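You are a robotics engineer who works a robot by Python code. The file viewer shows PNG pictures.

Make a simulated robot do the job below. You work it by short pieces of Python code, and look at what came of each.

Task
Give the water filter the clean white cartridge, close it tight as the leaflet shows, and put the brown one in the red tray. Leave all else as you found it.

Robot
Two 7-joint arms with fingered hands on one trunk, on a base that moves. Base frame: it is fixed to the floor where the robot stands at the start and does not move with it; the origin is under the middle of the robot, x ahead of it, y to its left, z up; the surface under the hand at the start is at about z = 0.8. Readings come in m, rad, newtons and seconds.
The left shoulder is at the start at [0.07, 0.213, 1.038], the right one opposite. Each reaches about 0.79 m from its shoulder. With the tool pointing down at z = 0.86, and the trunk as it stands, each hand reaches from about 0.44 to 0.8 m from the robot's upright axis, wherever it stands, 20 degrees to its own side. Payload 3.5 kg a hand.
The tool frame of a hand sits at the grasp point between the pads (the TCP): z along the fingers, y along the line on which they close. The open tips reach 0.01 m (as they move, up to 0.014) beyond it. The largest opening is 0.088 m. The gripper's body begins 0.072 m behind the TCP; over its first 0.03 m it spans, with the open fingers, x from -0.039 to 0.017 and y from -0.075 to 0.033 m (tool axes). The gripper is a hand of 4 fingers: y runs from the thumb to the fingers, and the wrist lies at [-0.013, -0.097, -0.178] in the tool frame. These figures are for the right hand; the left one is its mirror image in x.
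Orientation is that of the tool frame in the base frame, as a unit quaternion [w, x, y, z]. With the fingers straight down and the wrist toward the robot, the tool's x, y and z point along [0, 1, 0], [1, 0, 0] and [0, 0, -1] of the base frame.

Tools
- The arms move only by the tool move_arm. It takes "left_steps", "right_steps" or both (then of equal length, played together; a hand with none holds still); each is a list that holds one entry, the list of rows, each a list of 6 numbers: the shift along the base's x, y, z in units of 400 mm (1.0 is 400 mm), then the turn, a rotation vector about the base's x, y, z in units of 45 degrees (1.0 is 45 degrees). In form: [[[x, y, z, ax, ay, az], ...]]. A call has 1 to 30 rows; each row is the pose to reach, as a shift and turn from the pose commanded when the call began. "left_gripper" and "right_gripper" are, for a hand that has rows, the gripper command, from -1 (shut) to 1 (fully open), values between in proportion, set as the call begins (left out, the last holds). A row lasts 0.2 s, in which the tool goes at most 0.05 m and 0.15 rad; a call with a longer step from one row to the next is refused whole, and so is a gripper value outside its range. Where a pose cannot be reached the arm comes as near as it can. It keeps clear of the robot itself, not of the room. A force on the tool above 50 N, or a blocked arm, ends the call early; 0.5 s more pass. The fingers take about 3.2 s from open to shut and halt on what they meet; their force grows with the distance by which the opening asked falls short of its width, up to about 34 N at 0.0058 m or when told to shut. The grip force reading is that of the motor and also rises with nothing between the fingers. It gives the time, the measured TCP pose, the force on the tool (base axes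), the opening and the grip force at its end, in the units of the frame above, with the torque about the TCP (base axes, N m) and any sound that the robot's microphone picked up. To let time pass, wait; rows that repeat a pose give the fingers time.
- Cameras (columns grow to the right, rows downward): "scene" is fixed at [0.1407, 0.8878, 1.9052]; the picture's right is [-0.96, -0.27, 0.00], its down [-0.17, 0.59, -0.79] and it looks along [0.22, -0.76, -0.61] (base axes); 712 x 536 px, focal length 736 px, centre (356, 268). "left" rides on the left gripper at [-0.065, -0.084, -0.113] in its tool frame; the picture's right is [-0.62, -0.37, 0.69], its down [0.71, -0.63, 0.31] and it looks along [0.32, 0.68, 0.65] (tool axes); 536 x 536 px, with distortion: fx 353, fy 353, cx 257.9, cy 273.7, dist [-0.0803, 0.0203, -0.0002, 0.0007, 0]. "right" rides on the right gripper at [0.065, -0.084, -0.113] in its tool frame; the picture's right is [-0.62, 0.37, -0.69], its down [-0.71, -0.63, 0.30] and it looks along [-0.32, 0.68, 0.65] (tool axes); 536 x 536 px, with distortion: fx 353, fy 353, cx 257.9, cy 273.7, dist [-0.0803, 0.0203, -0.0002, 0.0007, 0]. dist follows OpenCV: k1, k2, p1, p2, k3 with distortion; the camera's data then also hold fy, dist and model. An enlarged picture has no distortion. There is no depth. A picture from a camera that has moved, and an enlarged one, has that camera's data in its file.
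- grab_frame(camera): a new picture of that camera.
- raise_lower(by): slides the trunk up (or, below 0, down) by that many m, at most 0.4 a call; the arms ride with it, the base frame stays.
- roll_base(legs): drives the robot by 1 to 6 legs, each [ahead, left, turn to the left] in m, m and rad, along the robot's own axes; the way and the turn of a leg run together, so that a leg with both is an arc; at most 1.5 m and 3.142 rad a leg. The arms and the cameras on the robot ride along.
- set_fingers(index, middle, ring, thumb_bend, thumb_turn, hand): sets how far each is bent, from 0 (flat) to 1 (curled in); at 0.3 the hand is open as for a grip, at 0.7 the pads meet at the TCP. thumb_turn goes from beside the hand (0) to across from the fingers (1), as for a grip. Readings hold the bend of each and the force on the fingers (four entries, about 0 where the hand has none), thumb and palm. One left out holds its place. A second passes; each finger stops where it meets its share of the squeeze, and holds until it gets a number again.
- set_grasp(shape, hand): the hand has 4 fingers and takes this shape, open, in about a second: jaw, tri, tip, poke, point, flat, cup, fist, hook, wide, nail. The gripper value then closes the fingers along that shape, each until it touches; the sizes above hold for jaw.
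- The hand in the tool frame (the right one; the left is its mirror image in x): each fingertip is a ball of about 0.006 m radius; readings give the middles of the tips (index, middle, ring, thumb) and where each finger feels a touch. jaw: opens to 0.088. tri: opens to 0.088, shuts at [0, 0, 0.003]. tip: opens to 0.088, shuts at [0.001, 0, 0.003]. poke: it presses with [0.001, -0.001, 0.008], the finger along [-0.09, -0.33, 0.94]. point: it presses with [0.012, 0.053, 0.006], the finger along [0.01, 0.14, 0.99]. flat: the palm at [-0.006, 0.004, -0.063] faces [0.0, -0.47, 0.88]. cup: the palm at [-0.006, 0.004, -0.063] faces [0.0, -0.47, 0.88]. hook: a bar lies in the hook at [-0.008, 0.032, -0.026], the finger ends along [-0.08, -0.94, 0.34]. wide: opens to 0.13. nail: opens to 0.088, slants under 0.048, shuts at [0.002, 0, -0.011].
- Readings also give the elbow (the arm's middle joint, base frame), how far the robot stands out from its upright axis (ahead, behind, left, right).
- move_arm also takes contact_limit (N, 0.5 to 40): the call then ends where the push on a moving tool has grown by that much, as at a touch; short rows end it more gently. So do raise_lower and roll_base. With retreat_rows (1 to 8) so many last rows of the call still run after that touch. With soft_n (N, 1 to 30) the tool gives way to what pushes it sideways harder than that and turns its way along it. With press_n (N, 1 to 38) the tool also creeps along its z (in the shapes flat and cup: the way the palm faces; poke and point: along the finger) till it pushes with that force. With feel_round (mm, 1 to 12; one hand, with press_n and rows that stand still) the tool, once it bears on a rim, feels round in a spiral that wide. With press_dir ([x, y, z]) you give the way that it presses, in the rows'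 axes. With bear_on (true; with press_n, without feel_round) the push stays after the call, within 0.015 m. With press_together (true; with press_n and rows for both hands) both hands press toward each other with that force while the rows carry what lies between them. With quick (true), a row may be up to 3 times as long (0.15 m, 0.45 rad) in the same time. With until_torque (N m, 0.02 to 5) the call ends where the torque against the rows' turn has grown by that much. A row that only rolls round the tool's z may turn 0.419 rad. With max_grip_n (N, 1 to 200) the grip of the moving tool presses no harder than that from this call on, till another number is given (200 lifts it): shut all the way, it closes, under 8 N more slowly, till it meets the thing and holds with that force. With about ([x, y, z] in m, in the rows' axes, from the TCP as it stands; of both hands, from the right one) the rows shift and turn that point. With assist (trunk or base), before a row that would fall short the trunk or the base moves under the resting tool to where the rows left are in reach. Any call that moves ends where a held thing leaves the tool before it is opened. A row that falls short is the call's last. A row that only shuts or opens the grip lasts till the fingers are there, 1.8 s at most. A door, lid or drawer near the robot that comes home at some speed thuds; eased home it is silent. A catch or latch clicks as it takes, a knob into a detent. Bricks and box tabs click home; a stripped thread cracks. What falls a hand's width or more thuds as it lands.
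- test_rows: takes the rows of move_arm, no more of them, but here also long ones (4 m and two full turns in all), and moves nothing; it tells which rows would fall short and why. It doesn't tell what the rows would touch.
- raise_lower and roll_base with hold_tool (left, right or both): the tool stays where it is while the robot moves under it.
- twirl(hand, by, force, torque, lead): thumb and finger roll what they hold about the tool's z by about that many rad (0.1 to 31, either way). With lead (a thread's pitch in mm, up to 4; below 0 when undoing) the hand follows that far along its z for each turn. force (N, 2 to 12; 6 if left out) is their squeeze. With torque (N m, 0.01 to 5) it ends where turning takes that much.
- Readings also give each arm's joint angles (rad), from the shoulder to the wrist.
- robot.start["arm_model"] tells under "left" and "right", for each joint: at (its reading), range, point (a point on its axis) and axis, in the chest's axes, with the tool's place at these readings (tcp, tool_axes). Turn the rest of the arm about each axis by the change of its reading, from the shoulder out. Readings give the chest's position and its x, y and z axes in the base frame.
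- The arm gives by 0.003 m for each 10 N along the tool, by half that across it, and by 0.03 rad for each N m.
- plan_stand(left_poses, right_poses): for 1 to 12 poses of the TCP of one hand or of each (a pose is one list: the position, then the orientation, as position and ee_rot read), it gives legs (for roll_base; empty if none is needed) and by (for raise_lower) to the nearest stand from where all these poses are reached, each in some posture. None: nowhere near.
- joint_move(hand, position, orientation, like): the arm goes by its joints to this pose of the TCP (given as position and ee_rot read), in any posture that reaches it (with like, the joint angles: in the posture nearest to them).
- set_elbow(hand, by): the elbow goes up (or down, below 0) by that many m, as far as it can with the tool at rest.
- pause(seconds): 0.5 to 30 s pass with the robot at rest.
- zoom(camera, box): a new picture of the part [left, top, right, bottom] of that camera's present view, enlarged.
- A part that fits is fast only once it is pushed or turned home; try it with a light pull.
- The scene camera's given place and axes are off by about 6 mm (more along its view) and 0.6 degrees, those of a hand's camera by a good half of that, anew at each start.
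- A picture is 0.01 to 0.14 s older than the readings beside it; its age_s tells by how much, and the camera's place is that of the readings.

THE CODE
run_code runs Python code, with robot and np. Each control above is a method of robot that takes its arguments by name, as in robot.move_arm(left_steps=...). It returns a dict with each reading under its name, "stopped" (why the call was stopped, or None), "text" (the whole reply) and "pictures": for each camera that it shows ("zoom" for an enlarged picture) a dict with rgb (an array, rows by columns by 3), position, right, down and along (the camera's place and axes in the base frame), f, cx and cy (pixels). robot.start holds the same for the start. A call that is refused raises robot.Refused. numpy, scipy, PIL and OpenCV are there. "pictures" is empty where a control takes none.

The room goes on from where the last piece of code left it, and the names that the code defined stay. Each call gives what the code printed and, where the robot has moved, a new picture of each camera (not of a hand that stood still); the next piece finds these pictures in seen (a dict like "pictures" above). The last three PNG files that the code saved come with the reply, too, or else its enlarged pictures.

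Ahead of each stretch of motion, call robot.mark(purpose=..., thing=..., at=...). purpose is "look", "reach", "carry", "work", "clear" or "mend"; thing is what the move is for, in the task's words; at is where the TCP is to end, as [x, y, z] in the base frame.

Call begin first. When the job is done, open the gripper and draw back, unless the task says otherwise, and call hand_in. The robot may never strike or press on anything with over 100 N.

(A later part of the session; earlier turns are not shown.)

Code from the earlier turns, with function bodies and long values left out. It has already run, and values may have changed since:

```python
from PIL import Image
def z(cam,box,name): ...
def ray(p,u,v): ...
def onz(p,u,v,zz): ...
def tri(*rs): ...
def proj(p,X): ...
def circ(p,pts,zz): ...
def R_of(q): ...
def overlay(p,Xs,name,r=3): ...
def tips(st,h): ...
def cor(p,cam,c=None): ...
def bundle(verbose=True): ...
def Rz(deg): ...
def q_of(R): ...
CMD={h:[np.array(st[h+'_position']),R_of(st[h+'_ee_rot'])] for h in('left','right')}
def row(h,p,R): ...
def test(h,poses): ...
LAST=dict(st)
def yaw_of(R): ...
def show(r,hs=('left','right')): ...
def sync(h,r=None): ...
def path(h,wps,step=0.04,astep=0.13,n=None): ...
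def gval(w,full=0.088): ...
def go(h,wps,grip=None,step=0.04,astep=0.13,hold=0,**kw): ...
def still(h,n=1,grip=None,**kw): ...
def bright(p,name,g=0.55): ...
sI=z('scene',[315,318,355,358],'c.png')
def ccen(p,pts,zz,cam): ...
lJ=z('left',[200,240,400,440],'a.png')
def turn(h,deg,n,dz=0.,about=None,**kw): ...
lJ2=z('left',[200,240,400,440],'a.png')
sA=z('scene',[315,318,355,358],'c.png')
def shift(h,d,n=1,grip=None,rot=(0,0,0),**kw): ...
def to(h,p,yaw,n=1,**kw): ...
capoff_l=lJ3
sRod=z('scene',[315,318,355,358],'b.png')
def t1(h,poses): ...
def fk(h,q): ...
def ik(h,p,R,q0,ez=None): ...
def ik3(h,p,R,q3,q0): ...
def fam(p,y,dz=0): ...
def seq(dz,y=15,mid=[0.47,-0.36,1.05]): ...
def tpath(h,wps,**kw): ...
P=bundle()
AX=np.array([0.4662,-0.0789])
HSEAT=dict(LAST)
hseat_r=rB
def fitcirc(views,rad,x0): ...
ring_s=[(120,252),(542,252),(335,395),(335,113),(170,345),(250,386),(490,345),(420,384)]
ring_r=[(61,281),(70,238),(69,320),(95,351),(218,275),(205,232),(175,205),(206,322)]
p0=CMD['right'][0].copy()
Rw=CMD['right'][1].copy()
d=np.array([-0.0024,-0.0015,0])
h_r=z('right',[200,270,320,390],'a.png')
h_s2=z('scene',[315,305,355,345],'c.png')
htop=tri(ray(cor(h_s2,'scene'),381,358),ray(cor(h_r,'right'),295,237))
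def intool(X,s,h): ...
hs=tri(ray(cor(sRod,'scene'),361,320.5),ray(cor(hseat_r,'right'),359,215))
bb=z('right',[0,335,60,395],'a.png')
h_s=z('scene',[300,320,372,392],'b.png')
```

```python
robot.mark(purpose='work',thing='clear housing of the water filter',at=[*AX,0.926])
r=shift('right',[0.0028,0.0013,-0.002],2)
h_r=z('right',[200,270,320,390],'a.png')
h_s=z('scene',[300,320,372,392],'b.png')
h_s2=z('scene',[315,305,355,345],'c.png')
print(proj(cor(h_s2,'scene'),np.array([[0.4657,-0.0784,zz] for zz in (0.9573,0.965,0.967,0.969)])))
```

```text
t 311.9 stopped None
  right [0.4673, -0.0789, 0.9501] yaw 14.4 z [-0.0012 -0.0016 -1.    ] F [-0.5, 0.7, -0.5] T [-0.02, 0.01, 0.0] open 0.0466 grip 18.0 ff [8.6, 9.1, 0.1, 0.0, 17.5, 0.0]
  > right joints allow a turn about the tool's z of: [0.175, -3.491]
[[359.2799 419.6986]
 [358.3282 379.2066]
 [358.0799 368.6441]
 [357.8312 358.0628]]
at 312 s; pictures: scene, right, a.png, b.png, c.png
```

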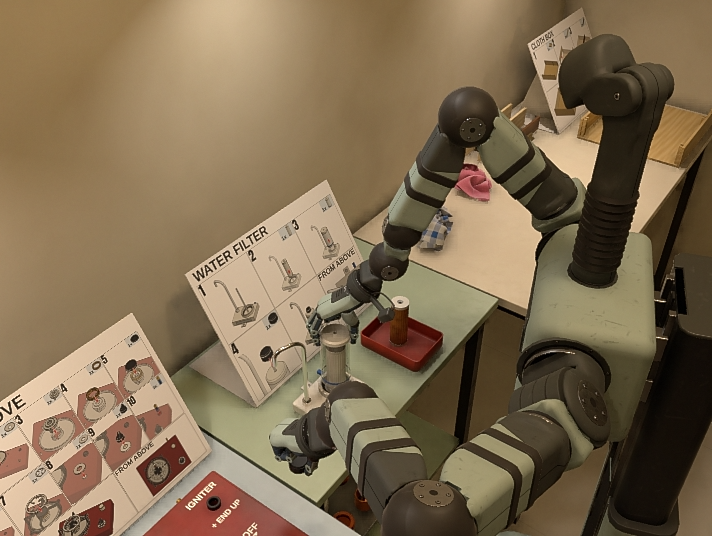

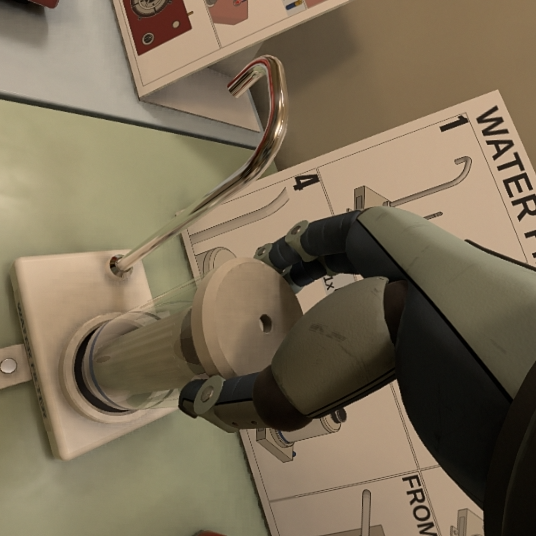

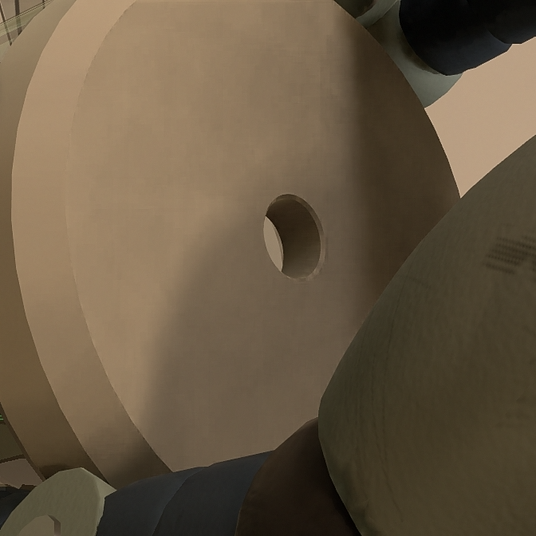

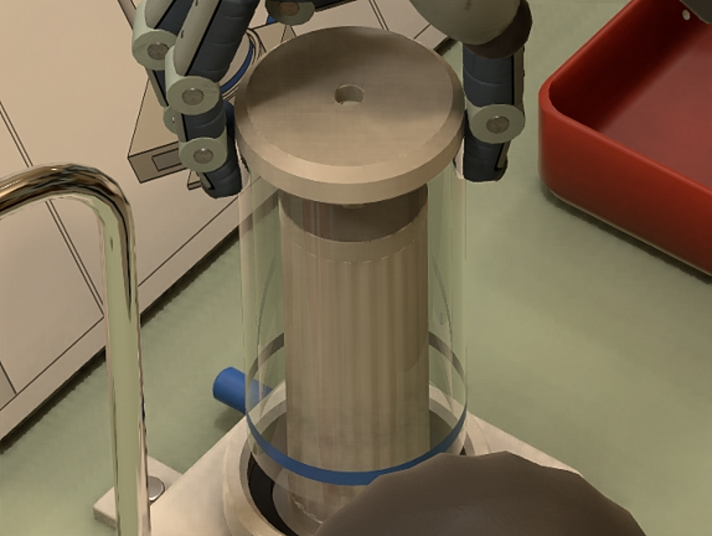

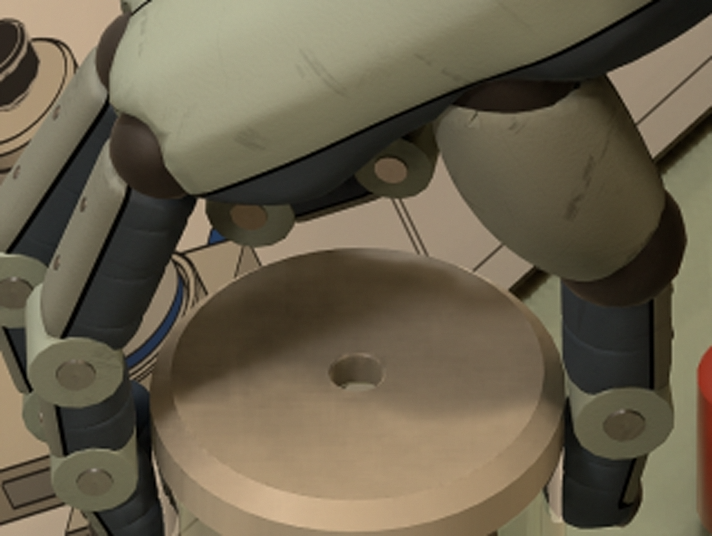

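```python
r=shift('right',[0,0,-0.03],10,contact_limit=5)
h_r=z('right',[60,200,360,500],'a.png')
h_s=z('scene',[300,320,372,392],'b.png')
h_s2=z('scene',[315,318,355,358],'c.png');bright(h_s2,'c.png')
```

```text
t 314.5 stopped stopped in row 10 (right hand): the force on the tool changed by as much as was asked; the commanded pose now lies on the row's line, as far along as the tool got
  right [0.4654, -0.0795, 0.9255] yaw 14.4 z [-0.0028 -0.0004 -1.    ] F [0.4, 0.0, 0.8] T [0.04, 0.03, 0.01] open 0.0466 grip 18.1 ff [8.8, 8.7, 0.0, 0.0, 17.0, 0.0]
  > right joints allow a turn about the tool's z of: [0.175, -3.491]
  > stopped in row 10 (right hand): the force on the tool changed by as much as was asked; the commanded pose now lies on the row's line, as far along as the tool got
at 315 s; pictures: scene, right, a.png, b.png, c.png
```

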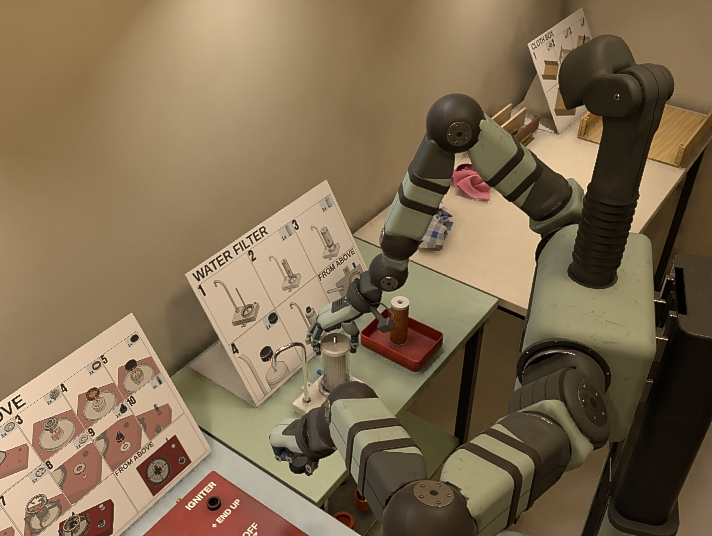

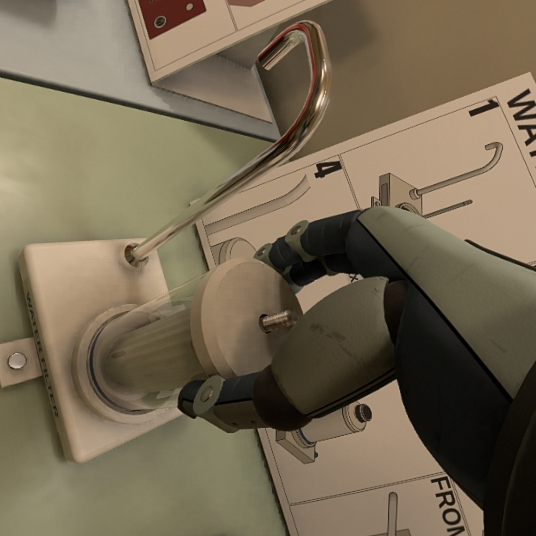

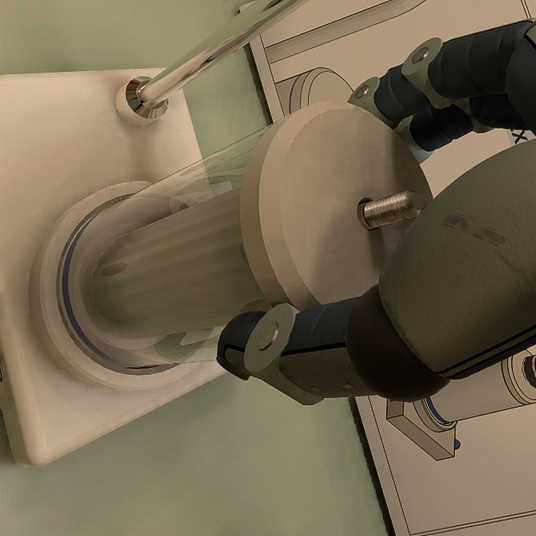

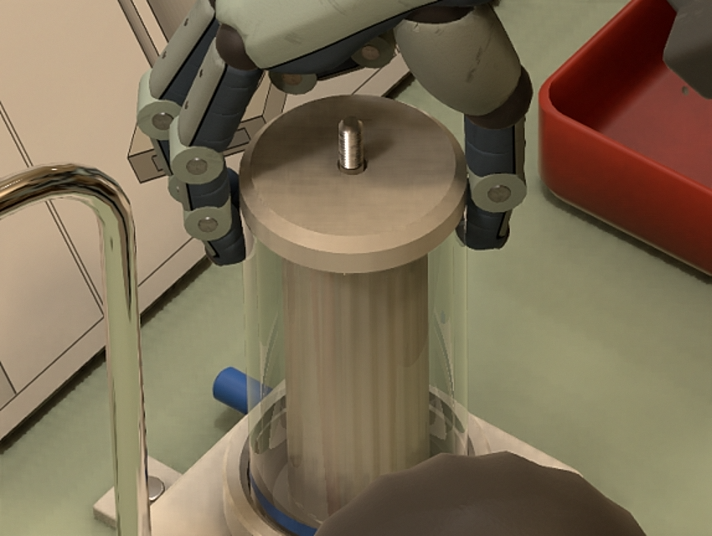

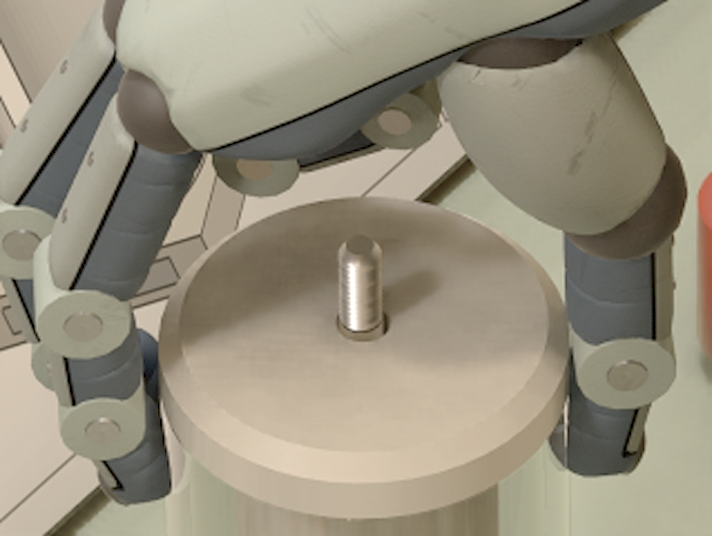

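```python
robot.mark(purpose='clear',thing='clear housing of the water filter',at=[0.41,-0.38,1.03])
r=still('right',1,grip=gval(0.076));sync('right');sync('left')
print(LAST['left_position'],LAST['left_fingertips'],LAST['left_gripper_force'],LAST['left_joint angles'])
pR=CMD['right'][0]
wR=[([pR[0],pR[1],0.98],15),([0.45,-0.2,1.01],15),([0.41,-0.38,1.03],10)]
wL=[([0.435,0.02,1.0],-25),([0.458,-0.065,0.998],-30),([0.4655,-0.0786,0.985],-30)]
print(tpath('right',wR))
lJ3=z('left',[200,240,400,440],'a.png');bright(lJ3,'a.png',.6)
bright(capoff_l,'b.png',.6)
if r['right_opening']>0.066:
    r=go('right',wR)
print(tpath('left',wL))
test('left',wL+[([*AX,0.956],-30),([*AX,0.956],-80)])
```

```text
t 316.0 stopped None
  right [0.4653, -0.0798, 0.9253] yaw 14.4 z [-0.0028 -0.0004 -1.    ] F [-0.2, 0.4, 0.0] T [-0.03, 0.02, -0.02] open 0.0759 grip 0.1 ff [0.0, 0.0, 0.1, 0.0, 0.0, 0.1]
  > right joints allow a turn about the tool's z of: [0.175, -3.491]
[0.4291, 0.2224, 0.9723] [[0.0, 0.0185, 0.0027], [0.0067, -0.0009, -0.049], [0.0222, -0.0042, -0.0554], [0.0009, -0.0198, 0.0021]] 8.4 [2.337, 1.127, 0.756, 2.349, 0.796, 0.29, -0.876]
(11, 'every row is in reach')
t 318.8 stopped None
  right [0.4111, -0.3798, 1.0333] yaw 10.1 z [ 0.0039  0.0046 -1.    ] F [0.0, 0.2, 0.3] T [0.01, -0.02, 0.04] open 0.076 grip 0.1 ff [0.1, 0.1, 0.0, 0.1, 0.1, 0.1]
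  > right joints allow a turn about the tool's z of: [4.538, -3.142]
(9, 'every row is in reach')
every row is in reach
left fingertips at the last pose, as now bent (base frame): [[0.469, -0.098, 0.954], [0.472, -0.078, 1.006], [0.487, -0.073, 1.012], [0.463, -0.061, 0.955]]
at 319 s; pictures: scene, right, a.png, b.png
```

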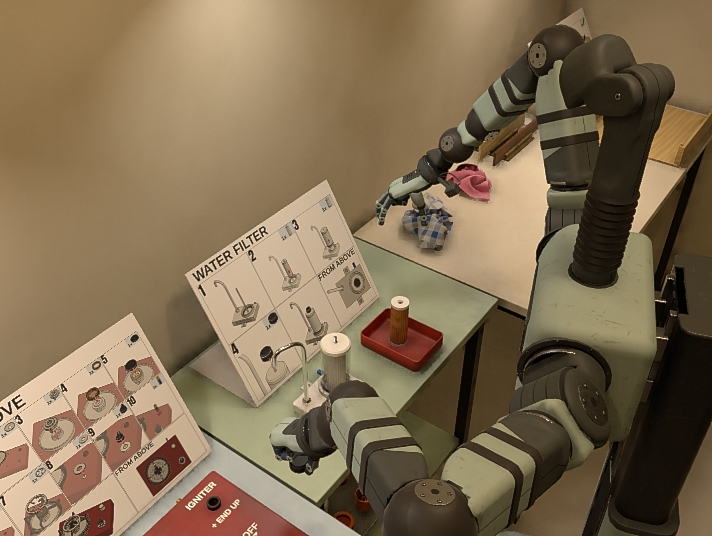

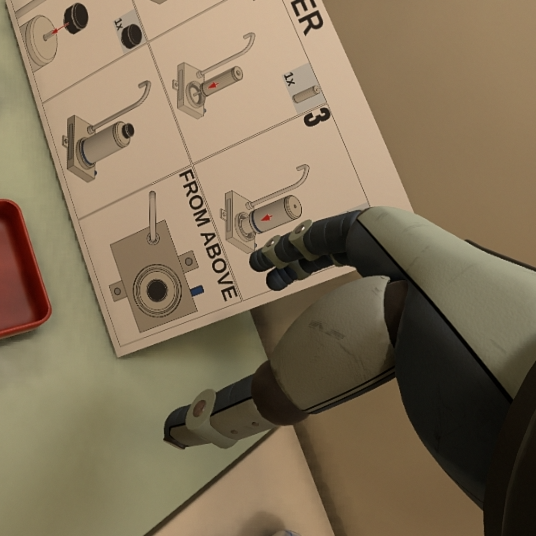

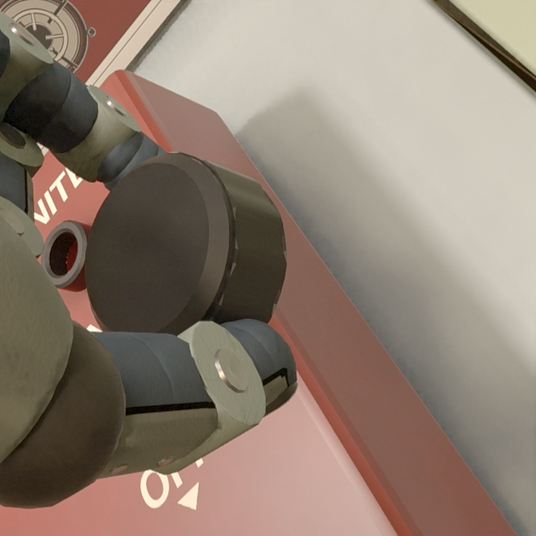

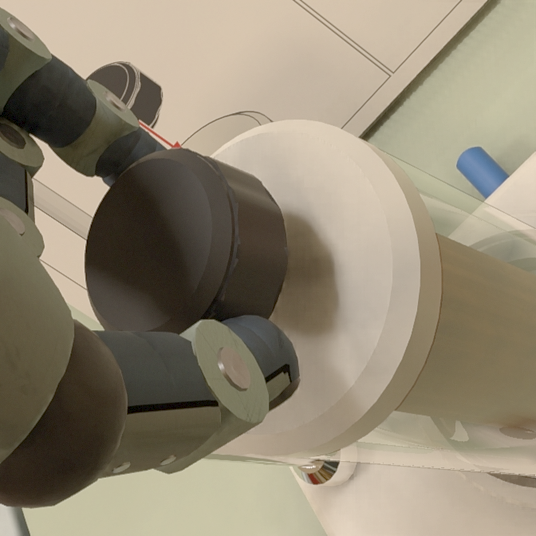

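```python
wL=[([0.435,0.02,1.0],-25),([0.458,-0.065,0.998],-24),([0.4655,-0.0786,0.981],-22)]
tp=tpath('left',wL);print(tp);print(t1('left',wL+[([*AX,0.955],-22)]))
if 'every' in tp[1]:
    robot.mark(purpose='carry',thing='black cap of the water filter',at=[0.4655,-0.0786,0.961])
    r=go('left',wL)
    print(r['left_joint angles'],r['left_elbow'],r['left_fingertips'])
c_l=z('left',[200,240,400,440],'a.png');bright(c_l,'a.png',.6)
c_s=z('scene',[315,313,355,353],'b.png');bright(c_s,'b.png')
```

```text
(9, 'every row is in reach')
every row is in reach
t 321.1 stopped None
  left [0.4645, -0.0835, 0.9828] yaw -22.2 z [ 0.0022 -0.0033 -1.    ] F [0.5, -0.6, -0.2] T [0.0, 0.0, -0.03] open 0.0262 grip 9.3 ff [8.0, 0.1, 0.1, 0.1, 8.0, 0.0]
  > left joints allow a turn about the tool's z of: [2.793, -0.698]
[2.14, -0.035, 1.093, 1.836, 0.892, 0.223, -0.082] [0.3257, 0.1735, 1.3302] [[0.0, 0.0185, 0.0027], [0.0067, -0.0009, -0.049], [0.0222, -0.0042, -0.0554], [-0.0005, -0.0199, 0.0023]]
at 321 s; pictures: scene, left, a.png, b.png
```

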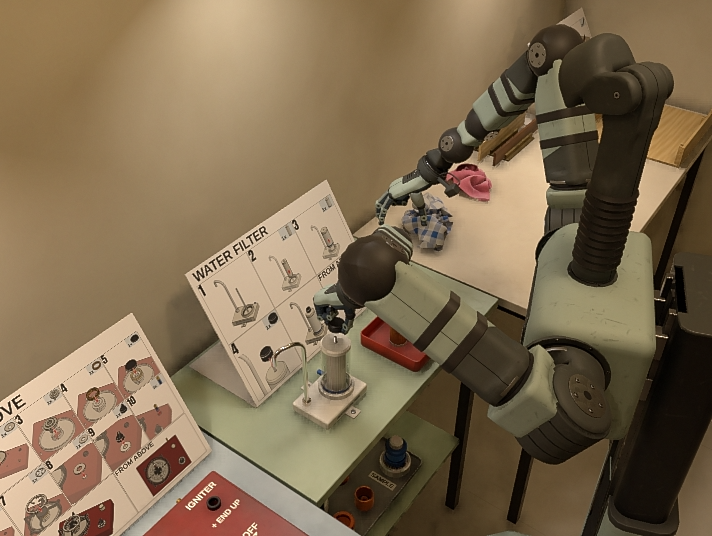

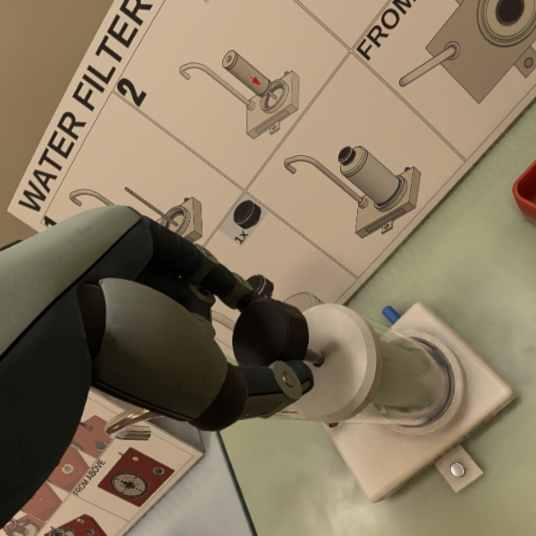

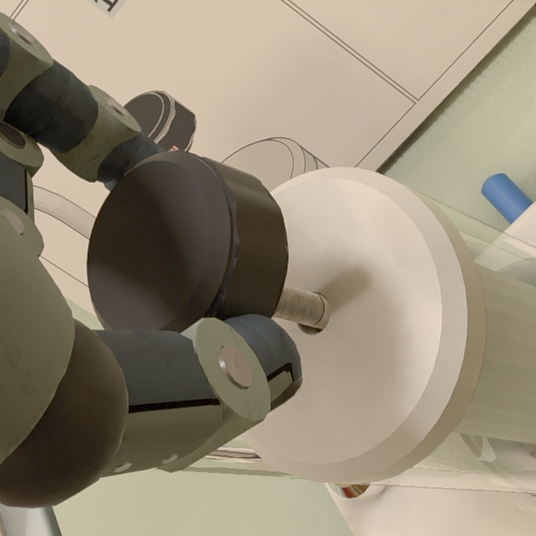

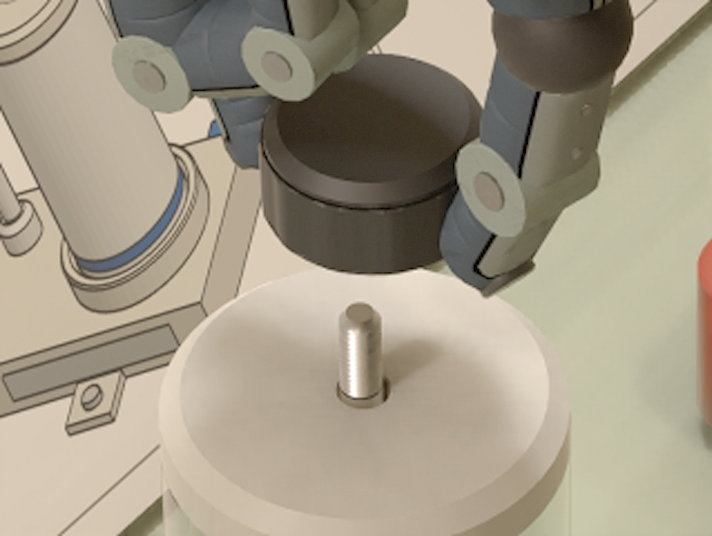

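```python
r=shift('left',[0.001,0.0047,-0.008],2,rot=(0,0.004,0))
c_l=z('left',[200,240,400,440],'a.png');bright(c_l,'a.png',.6)
c_s=z('scene',[315,318,355,358],'b.png');bright(c_s,'b.png')
print(proj(cor(c_l,'left'),P['hole']),proj(cor(c_l,'left'),P['rod']))
```

```text
t 322.0 stopped None
  left [0.4669, -0.0775, 0.9752] yaw -22.2 z [ 0.0011  0.0056 -1.    ] F [0.0, -0.2, 0.2] T [-0.03, -0.01, -0.02] open 0.0262 grip 9.2 ff [8.1, 0.0, 0.1, 0.0, 8.0, 0.0]
  > left joints allow a turn about the tool's z of: [2.793, -0.698]
[[312.5798 282.0301]] [[263.3196 270.2617]]
at 322 s; pictures: scene, left, a.png, b.png
```

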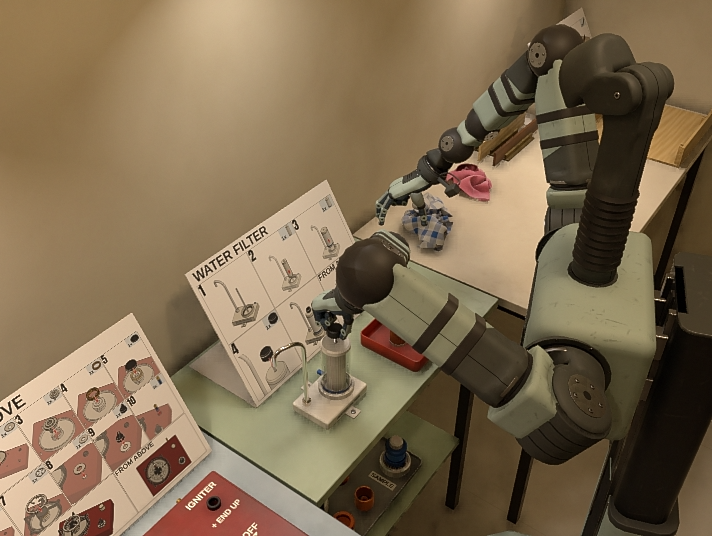

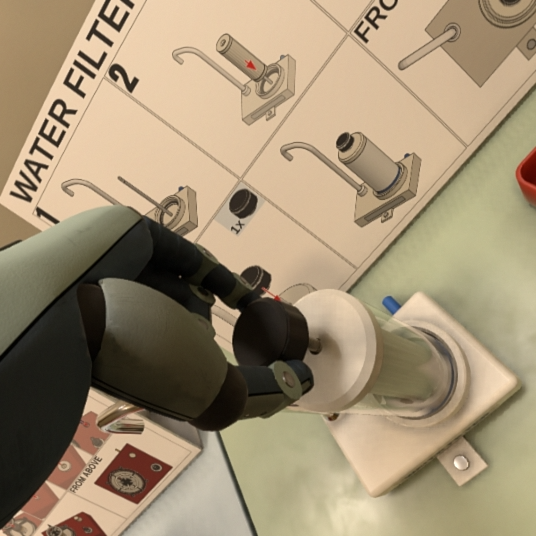

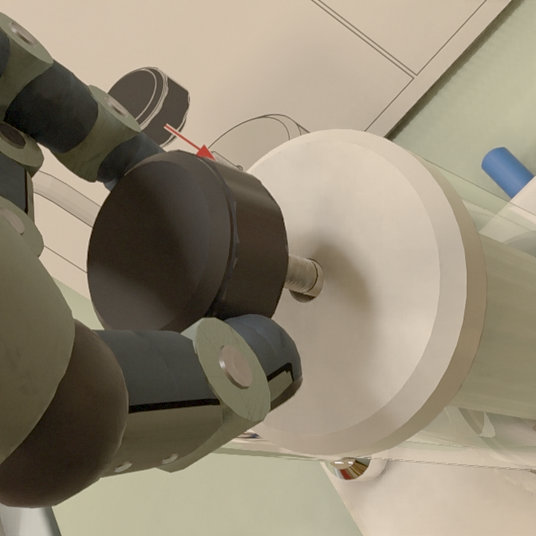

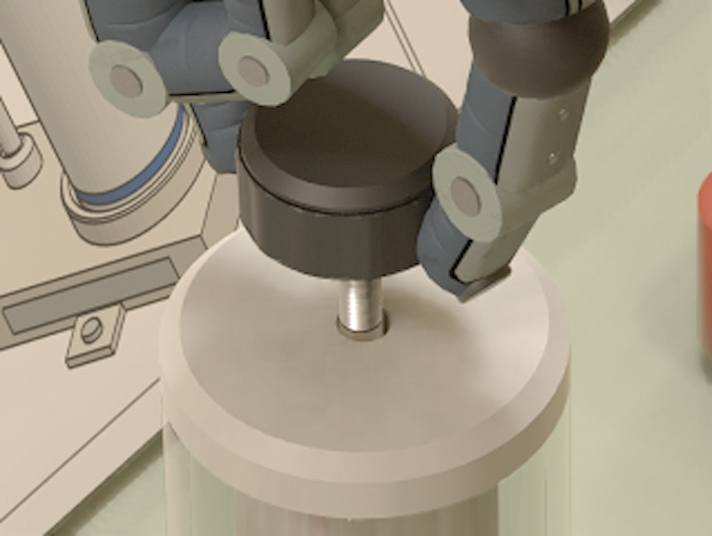

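```python
rows=[[-0.0008/0.4,-0.0008/0.4,-0.002*(i+1)/0.4,0,0,0] for i in range(10)]
r=robot.move_arm(left_steps=[rows],contact_limit=2.5);show(r,('left',));sync('left')
print(r['left_fingertips'])
c_l=z('left',[200,240,400,440],'a.png');bright(c_l,'a.png',.6)
c_s=z('scene',[315,318,355,358],'b.png');bright(c_s,'b.png')
```

```text
t 323.6 stopped stopped in row 5 (left hand): the force on the tool changed by as much as was asked; the commanded pose now lies on the row's line, as far along as the tool got
  left [0.4653, -0.0763, 0.9678] yaw -22.2 z [-0.0017  0.0061 -1.    ] F [0.6, -0.6, -0.7] T [-0.04, -0.05, 0.02] open 0.0276 grip 9.0 ff [8.7, 0.0, 0.1, 0.1, 7.3, 0.0]
  > left joints allow a turn about the tool's z of: [2.793, -0.698]
  > stopped in row 5 (left hand): the force on the tool changed by as much as was asked; the commanded pose now lies on the row's line, as far along as the tool got
[[0.0, 0.0185, 0.0027], [0.0067, -0.0009, -0.049], [0.0222, -0.0042, -0.0554], [-0.0005, -0.0199, 0.0023]]
at 324 s; pictures: scene, left, a.png, b.png
```

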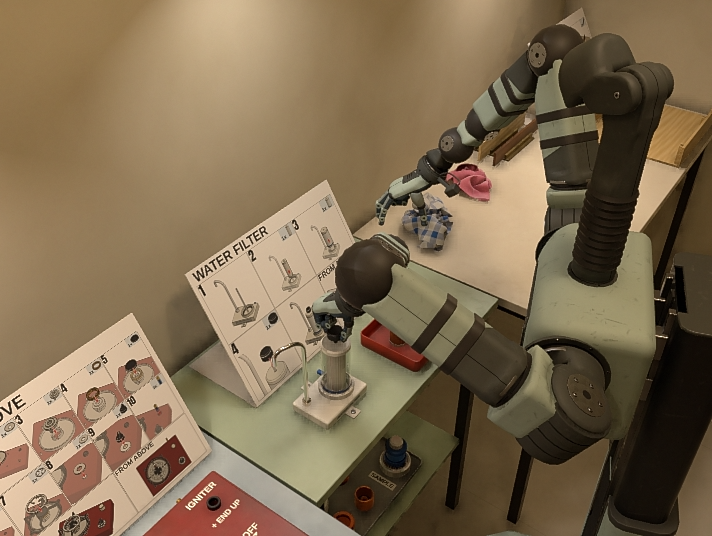

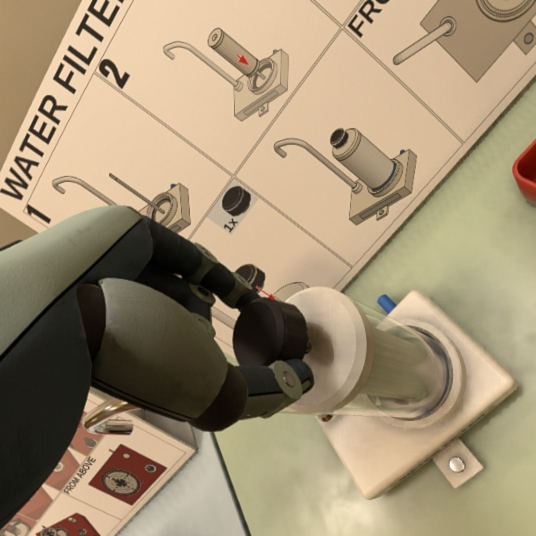

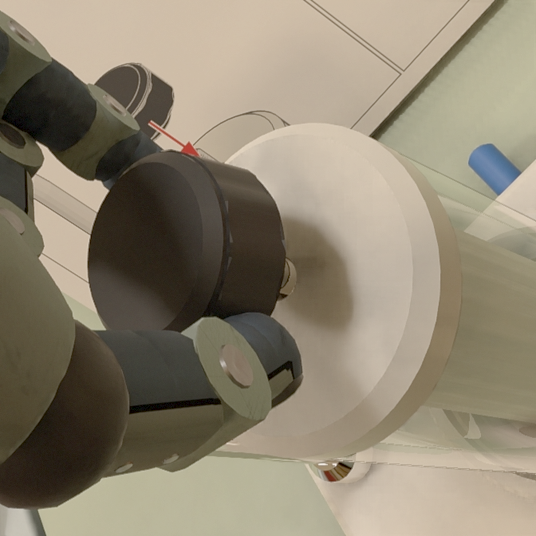

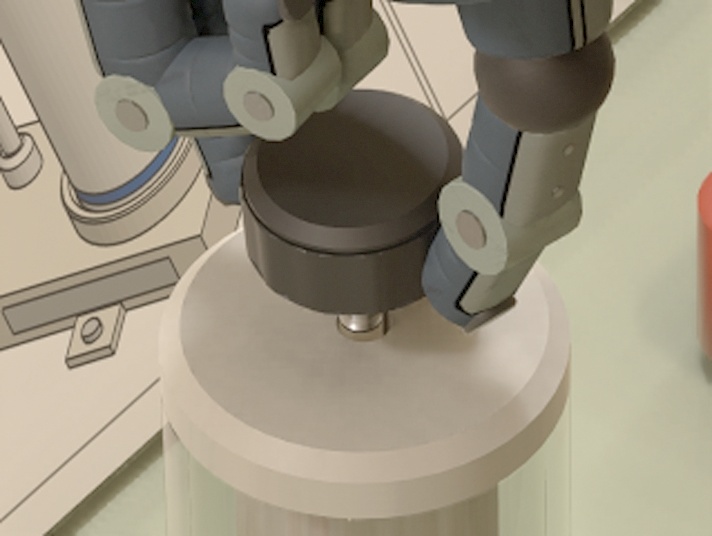

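```python
rows=[[-0.0001/0.4,-0.0024/0.4,-0.0015*(i)/0.4,0,0,0] for i in range(9)]
r=robot.move_arm(left_steps=[rows],contact_limit=2.5);show(r,('left',));sync('left')
print(r['left_fingertips'])
c_l=z('left',[200,240,400,440],'a.png');bright(c_l,'a.png',.6)
c_s=z('scene',[315,318,355,358],'b.png');bright(c_s,'b.png')
```

```text
t 325.6 stopped stopped in row 8 (left hand): the force on the tool changed by as much as was asked; the commanded pose now lies on the row's line, as far along as the tool got
  left [0.466, -0.0779, 0.9599] yaw -22.2 z [-0.0017  0.0061 -1.    ] F [2.6, -2.0, -0.5] T [-0.02, -0.01, -0.03] open 0.0251 grip 8.8 ff [9.6, 0.1, 0.1, 0.0, 7.2, 0.0]
  > left joints allow a turn about the tool's z of: [2.793, -0.698]
  > stopped in row 8 (left hand): the force on the tool changed by as much as was asked; the commanded pose now lies on the row's line, as far along as the tool got
[[0.0011, 0.0189, 0.0027], [0.0067, -0.0009, -0.049], [0.0222, -0.0042, -0.0554], [0.001, -0.0202, 0.0037]]
at 326 s; pictures: scene, left, a.png, b.png
```

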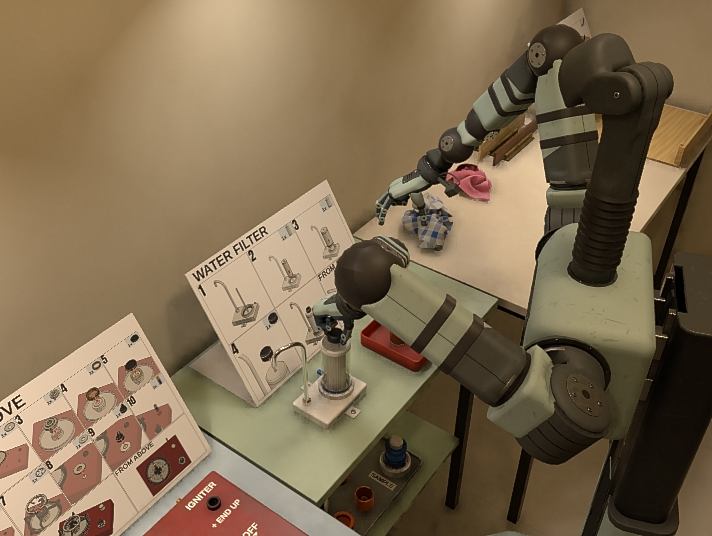

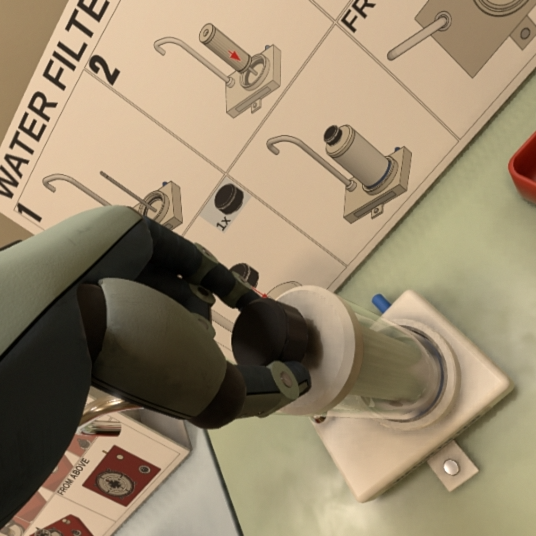

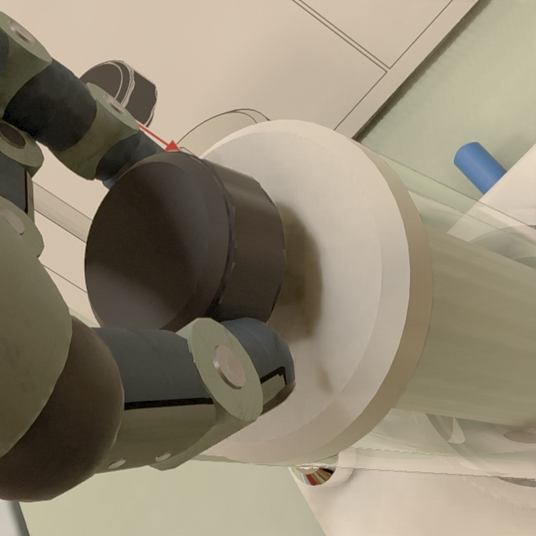

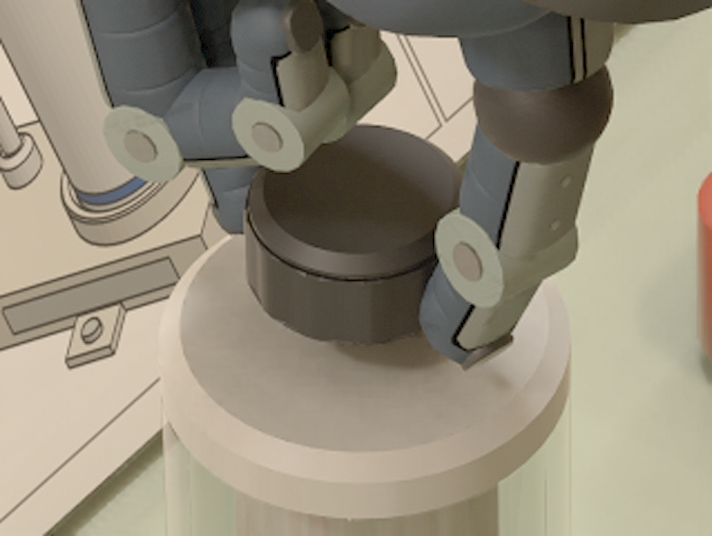

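```python
robot.mark(purpose='work',thing='black cap of the water filter',at=[0.466,-0.0788,0.956])
r=robot.twirl(hand='left',by=12.6,lead=1.0,force=6,torque=0.12);show(r,('left',));sync('left')
rolled=r['fingers rolled']
print(r['left_fingertips'])
c_l=z('left',[200,240,400,440],'a.png');bright(c_l,'a.png',.6)
c_s=z('scene',[315,318,355,358],'b.png');bright(c_s,'b.png')
```

```text
t 369.4 stopped None
  left [0.464, -0.079, 0.9586] yaw -22.2 z [-0.0017  0.0061 -1.    ] F [0.0, 0.2, 0.2] T [0.01, -0.04, 0.04] open 0.0354 grip 0.0 ff [0.1, 0.0, 0.0, 0.0, 0.1, 0.0]
  > fingers rolled: 12.549
  > strokes: 22
[[-0.0009, 0.023, 0.0031], [0.0069, -0.0017, -0.0436], [0.0224, -0.0046, -0.0501], [0.0012, -0.024, 0.0028]]
at 369 s; pictures: scene, left, a.png, b.png
```

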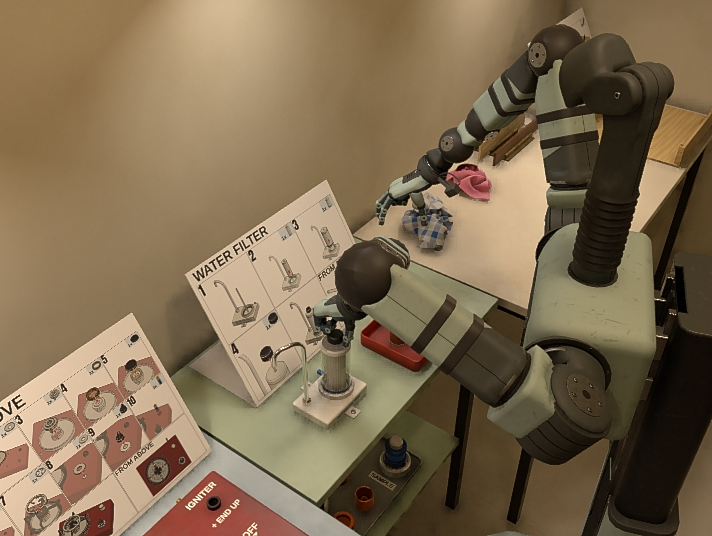

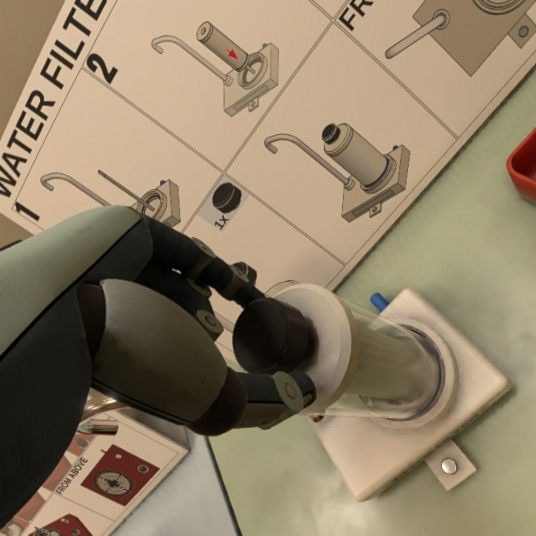

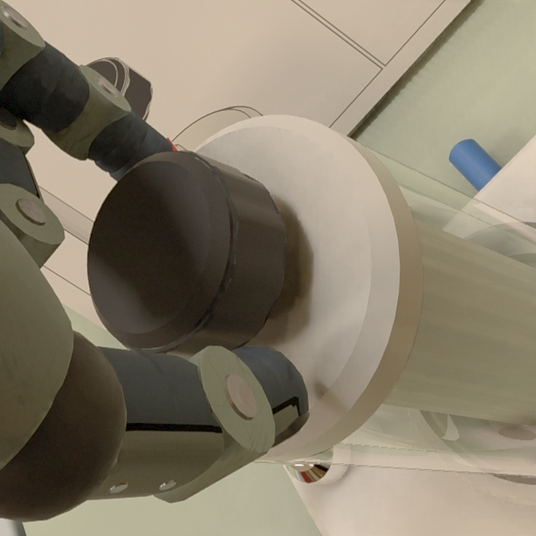

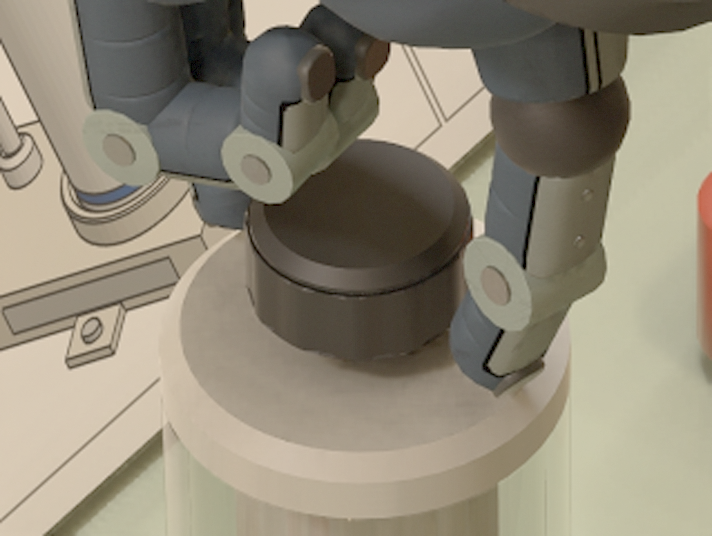

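```python
r=robot.twirl(hand='left',by=12.6,lead=1.0,force=8,torque=0.12);show(r,('left',));sync('left')
rolled+=r['fingers rolled']
print(r['left_fingertips'])
c_l=z('left',[200,240,400,440],'a.png');bright(c_l,'a.png',.6)
c_s=z('scene',[315,318,355,358],'b.png');bright(c_s,'b.png')
```

```text
t 392.2 stopped the twist at the wrist rose to the torque asked for
  left [0.4657, -0.0786, 0.9584] yaw -22.2 z [-0.0017  0.0061 -1.    ] F [0.9, -0.6, -0.6] T [-0.02, 0.01, 0.0] open 0.0307 grip 0.1 ff [0.1, 0.0, 0.0, 0.0, 0.0, 0.1]
  > fingers rolled: 6.091
  > strokes: 10
  > stopped: the twist at the wrist rose to the torque asked for
[[-0.0087, 0.0231, 0.0044], [0.0069, -0.0017, -0.0436], [0.0206, -0.0058, -0.0495], [0.0083, -0.0218, 0.0027]]
at 392 s; pictures: scene, left, a.png, b.png
```

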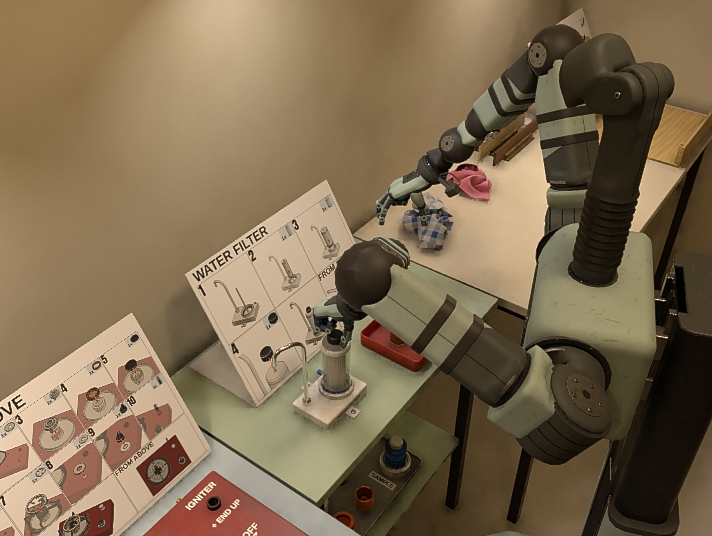

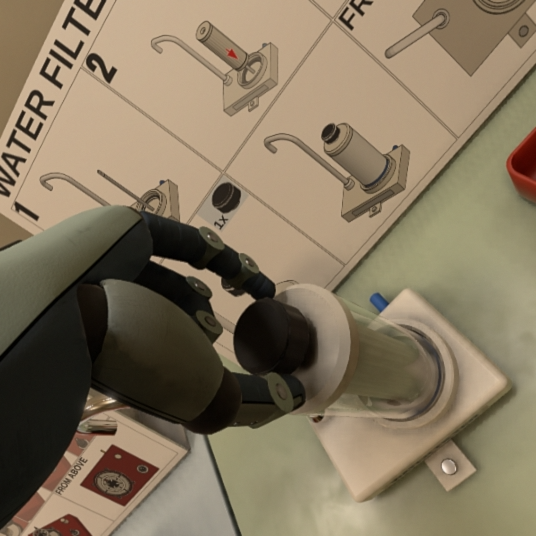

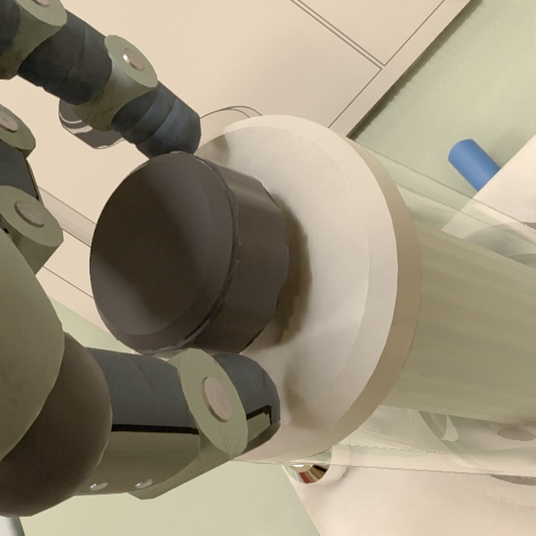

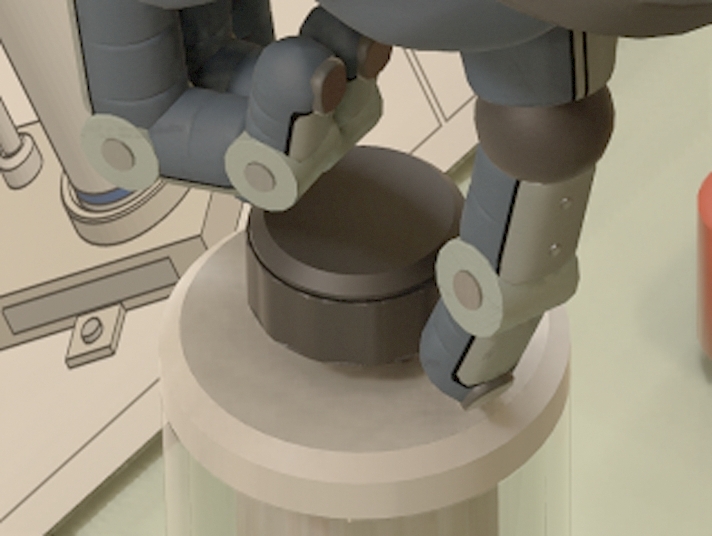

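```python
from scipy.ndimage import gaussian_filter, shift as ndshift, map_coordinates
def gray(p): return p['rgb'].astype(float).mean(2)
def edge_y(p,xs,y0,y1):
    g=gaussian_filter(gray(p),(0.7,2));out=[]
    for x in xs:
        c=g[y0:y1,x];d=np.abs(np.diff(c));k=int(np.argmax(d))
        a,b=max(k-5,0),min(k+6,len(d));w=d[a:b]**2
        out.append(y0+(np.arange(a,b)*w).sum()/w.sum())
    return np.array(out)
def groove_y(p,xs,y0=280,y1=312):
    g=gaussian_filter(gray(p),(0.7,2));out=[]
    for x in xs:
        c=g[y0:y1,x];k=int(np.argmin(c));a,b=max(k-4,0),min(k+5,len(c));w=np.maximum(c[a:b].mean()-c[a:b],0)
        out.append(y0+(np.arange(a,b)*w).sum()/w.sum())
    return np.array(out)
xs=range(338,376,2)
c_s2=z('scene',[315,318,355,358],'b.png')
for n,p in (('tight0',sI),('40deg loose',sA),('now',c_s),('now2',c_s2)):
    print(n,edge_y(p,xs,135,160).mean().round(2),groove_y(p,range(310,380,2)).mean().round(2),edge_y(p,range(310,400,2),345,375).mean().round(2))
ims=[(255*(p['rgb'][130:400,230:490]/255.)**0.4).astype(np.uint8) for p in (sI,sA,c_s)]
Image.fromarray(np.hstack(ims)).resize((1560,540),Image.BICUBIC).save('c.png')
ims=[(255*(p['rgb'][130:370,70:330]/255.)**0.4).astype(np.uint8) for p in (lJ,lJ2,c_l)]
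Image.fromarray(np.hstack(ims)).resize((1560,480),Image.BICUBIC).save('d.png')
```

```text
tight0 144.55 298.61 362.67
40deg loose 144.11 298.45 363.55
now 148.22 298.95 363.21
now2 147.92 298.94 363.13
at 392 s; pictures: b.png, c.png, d.png
```

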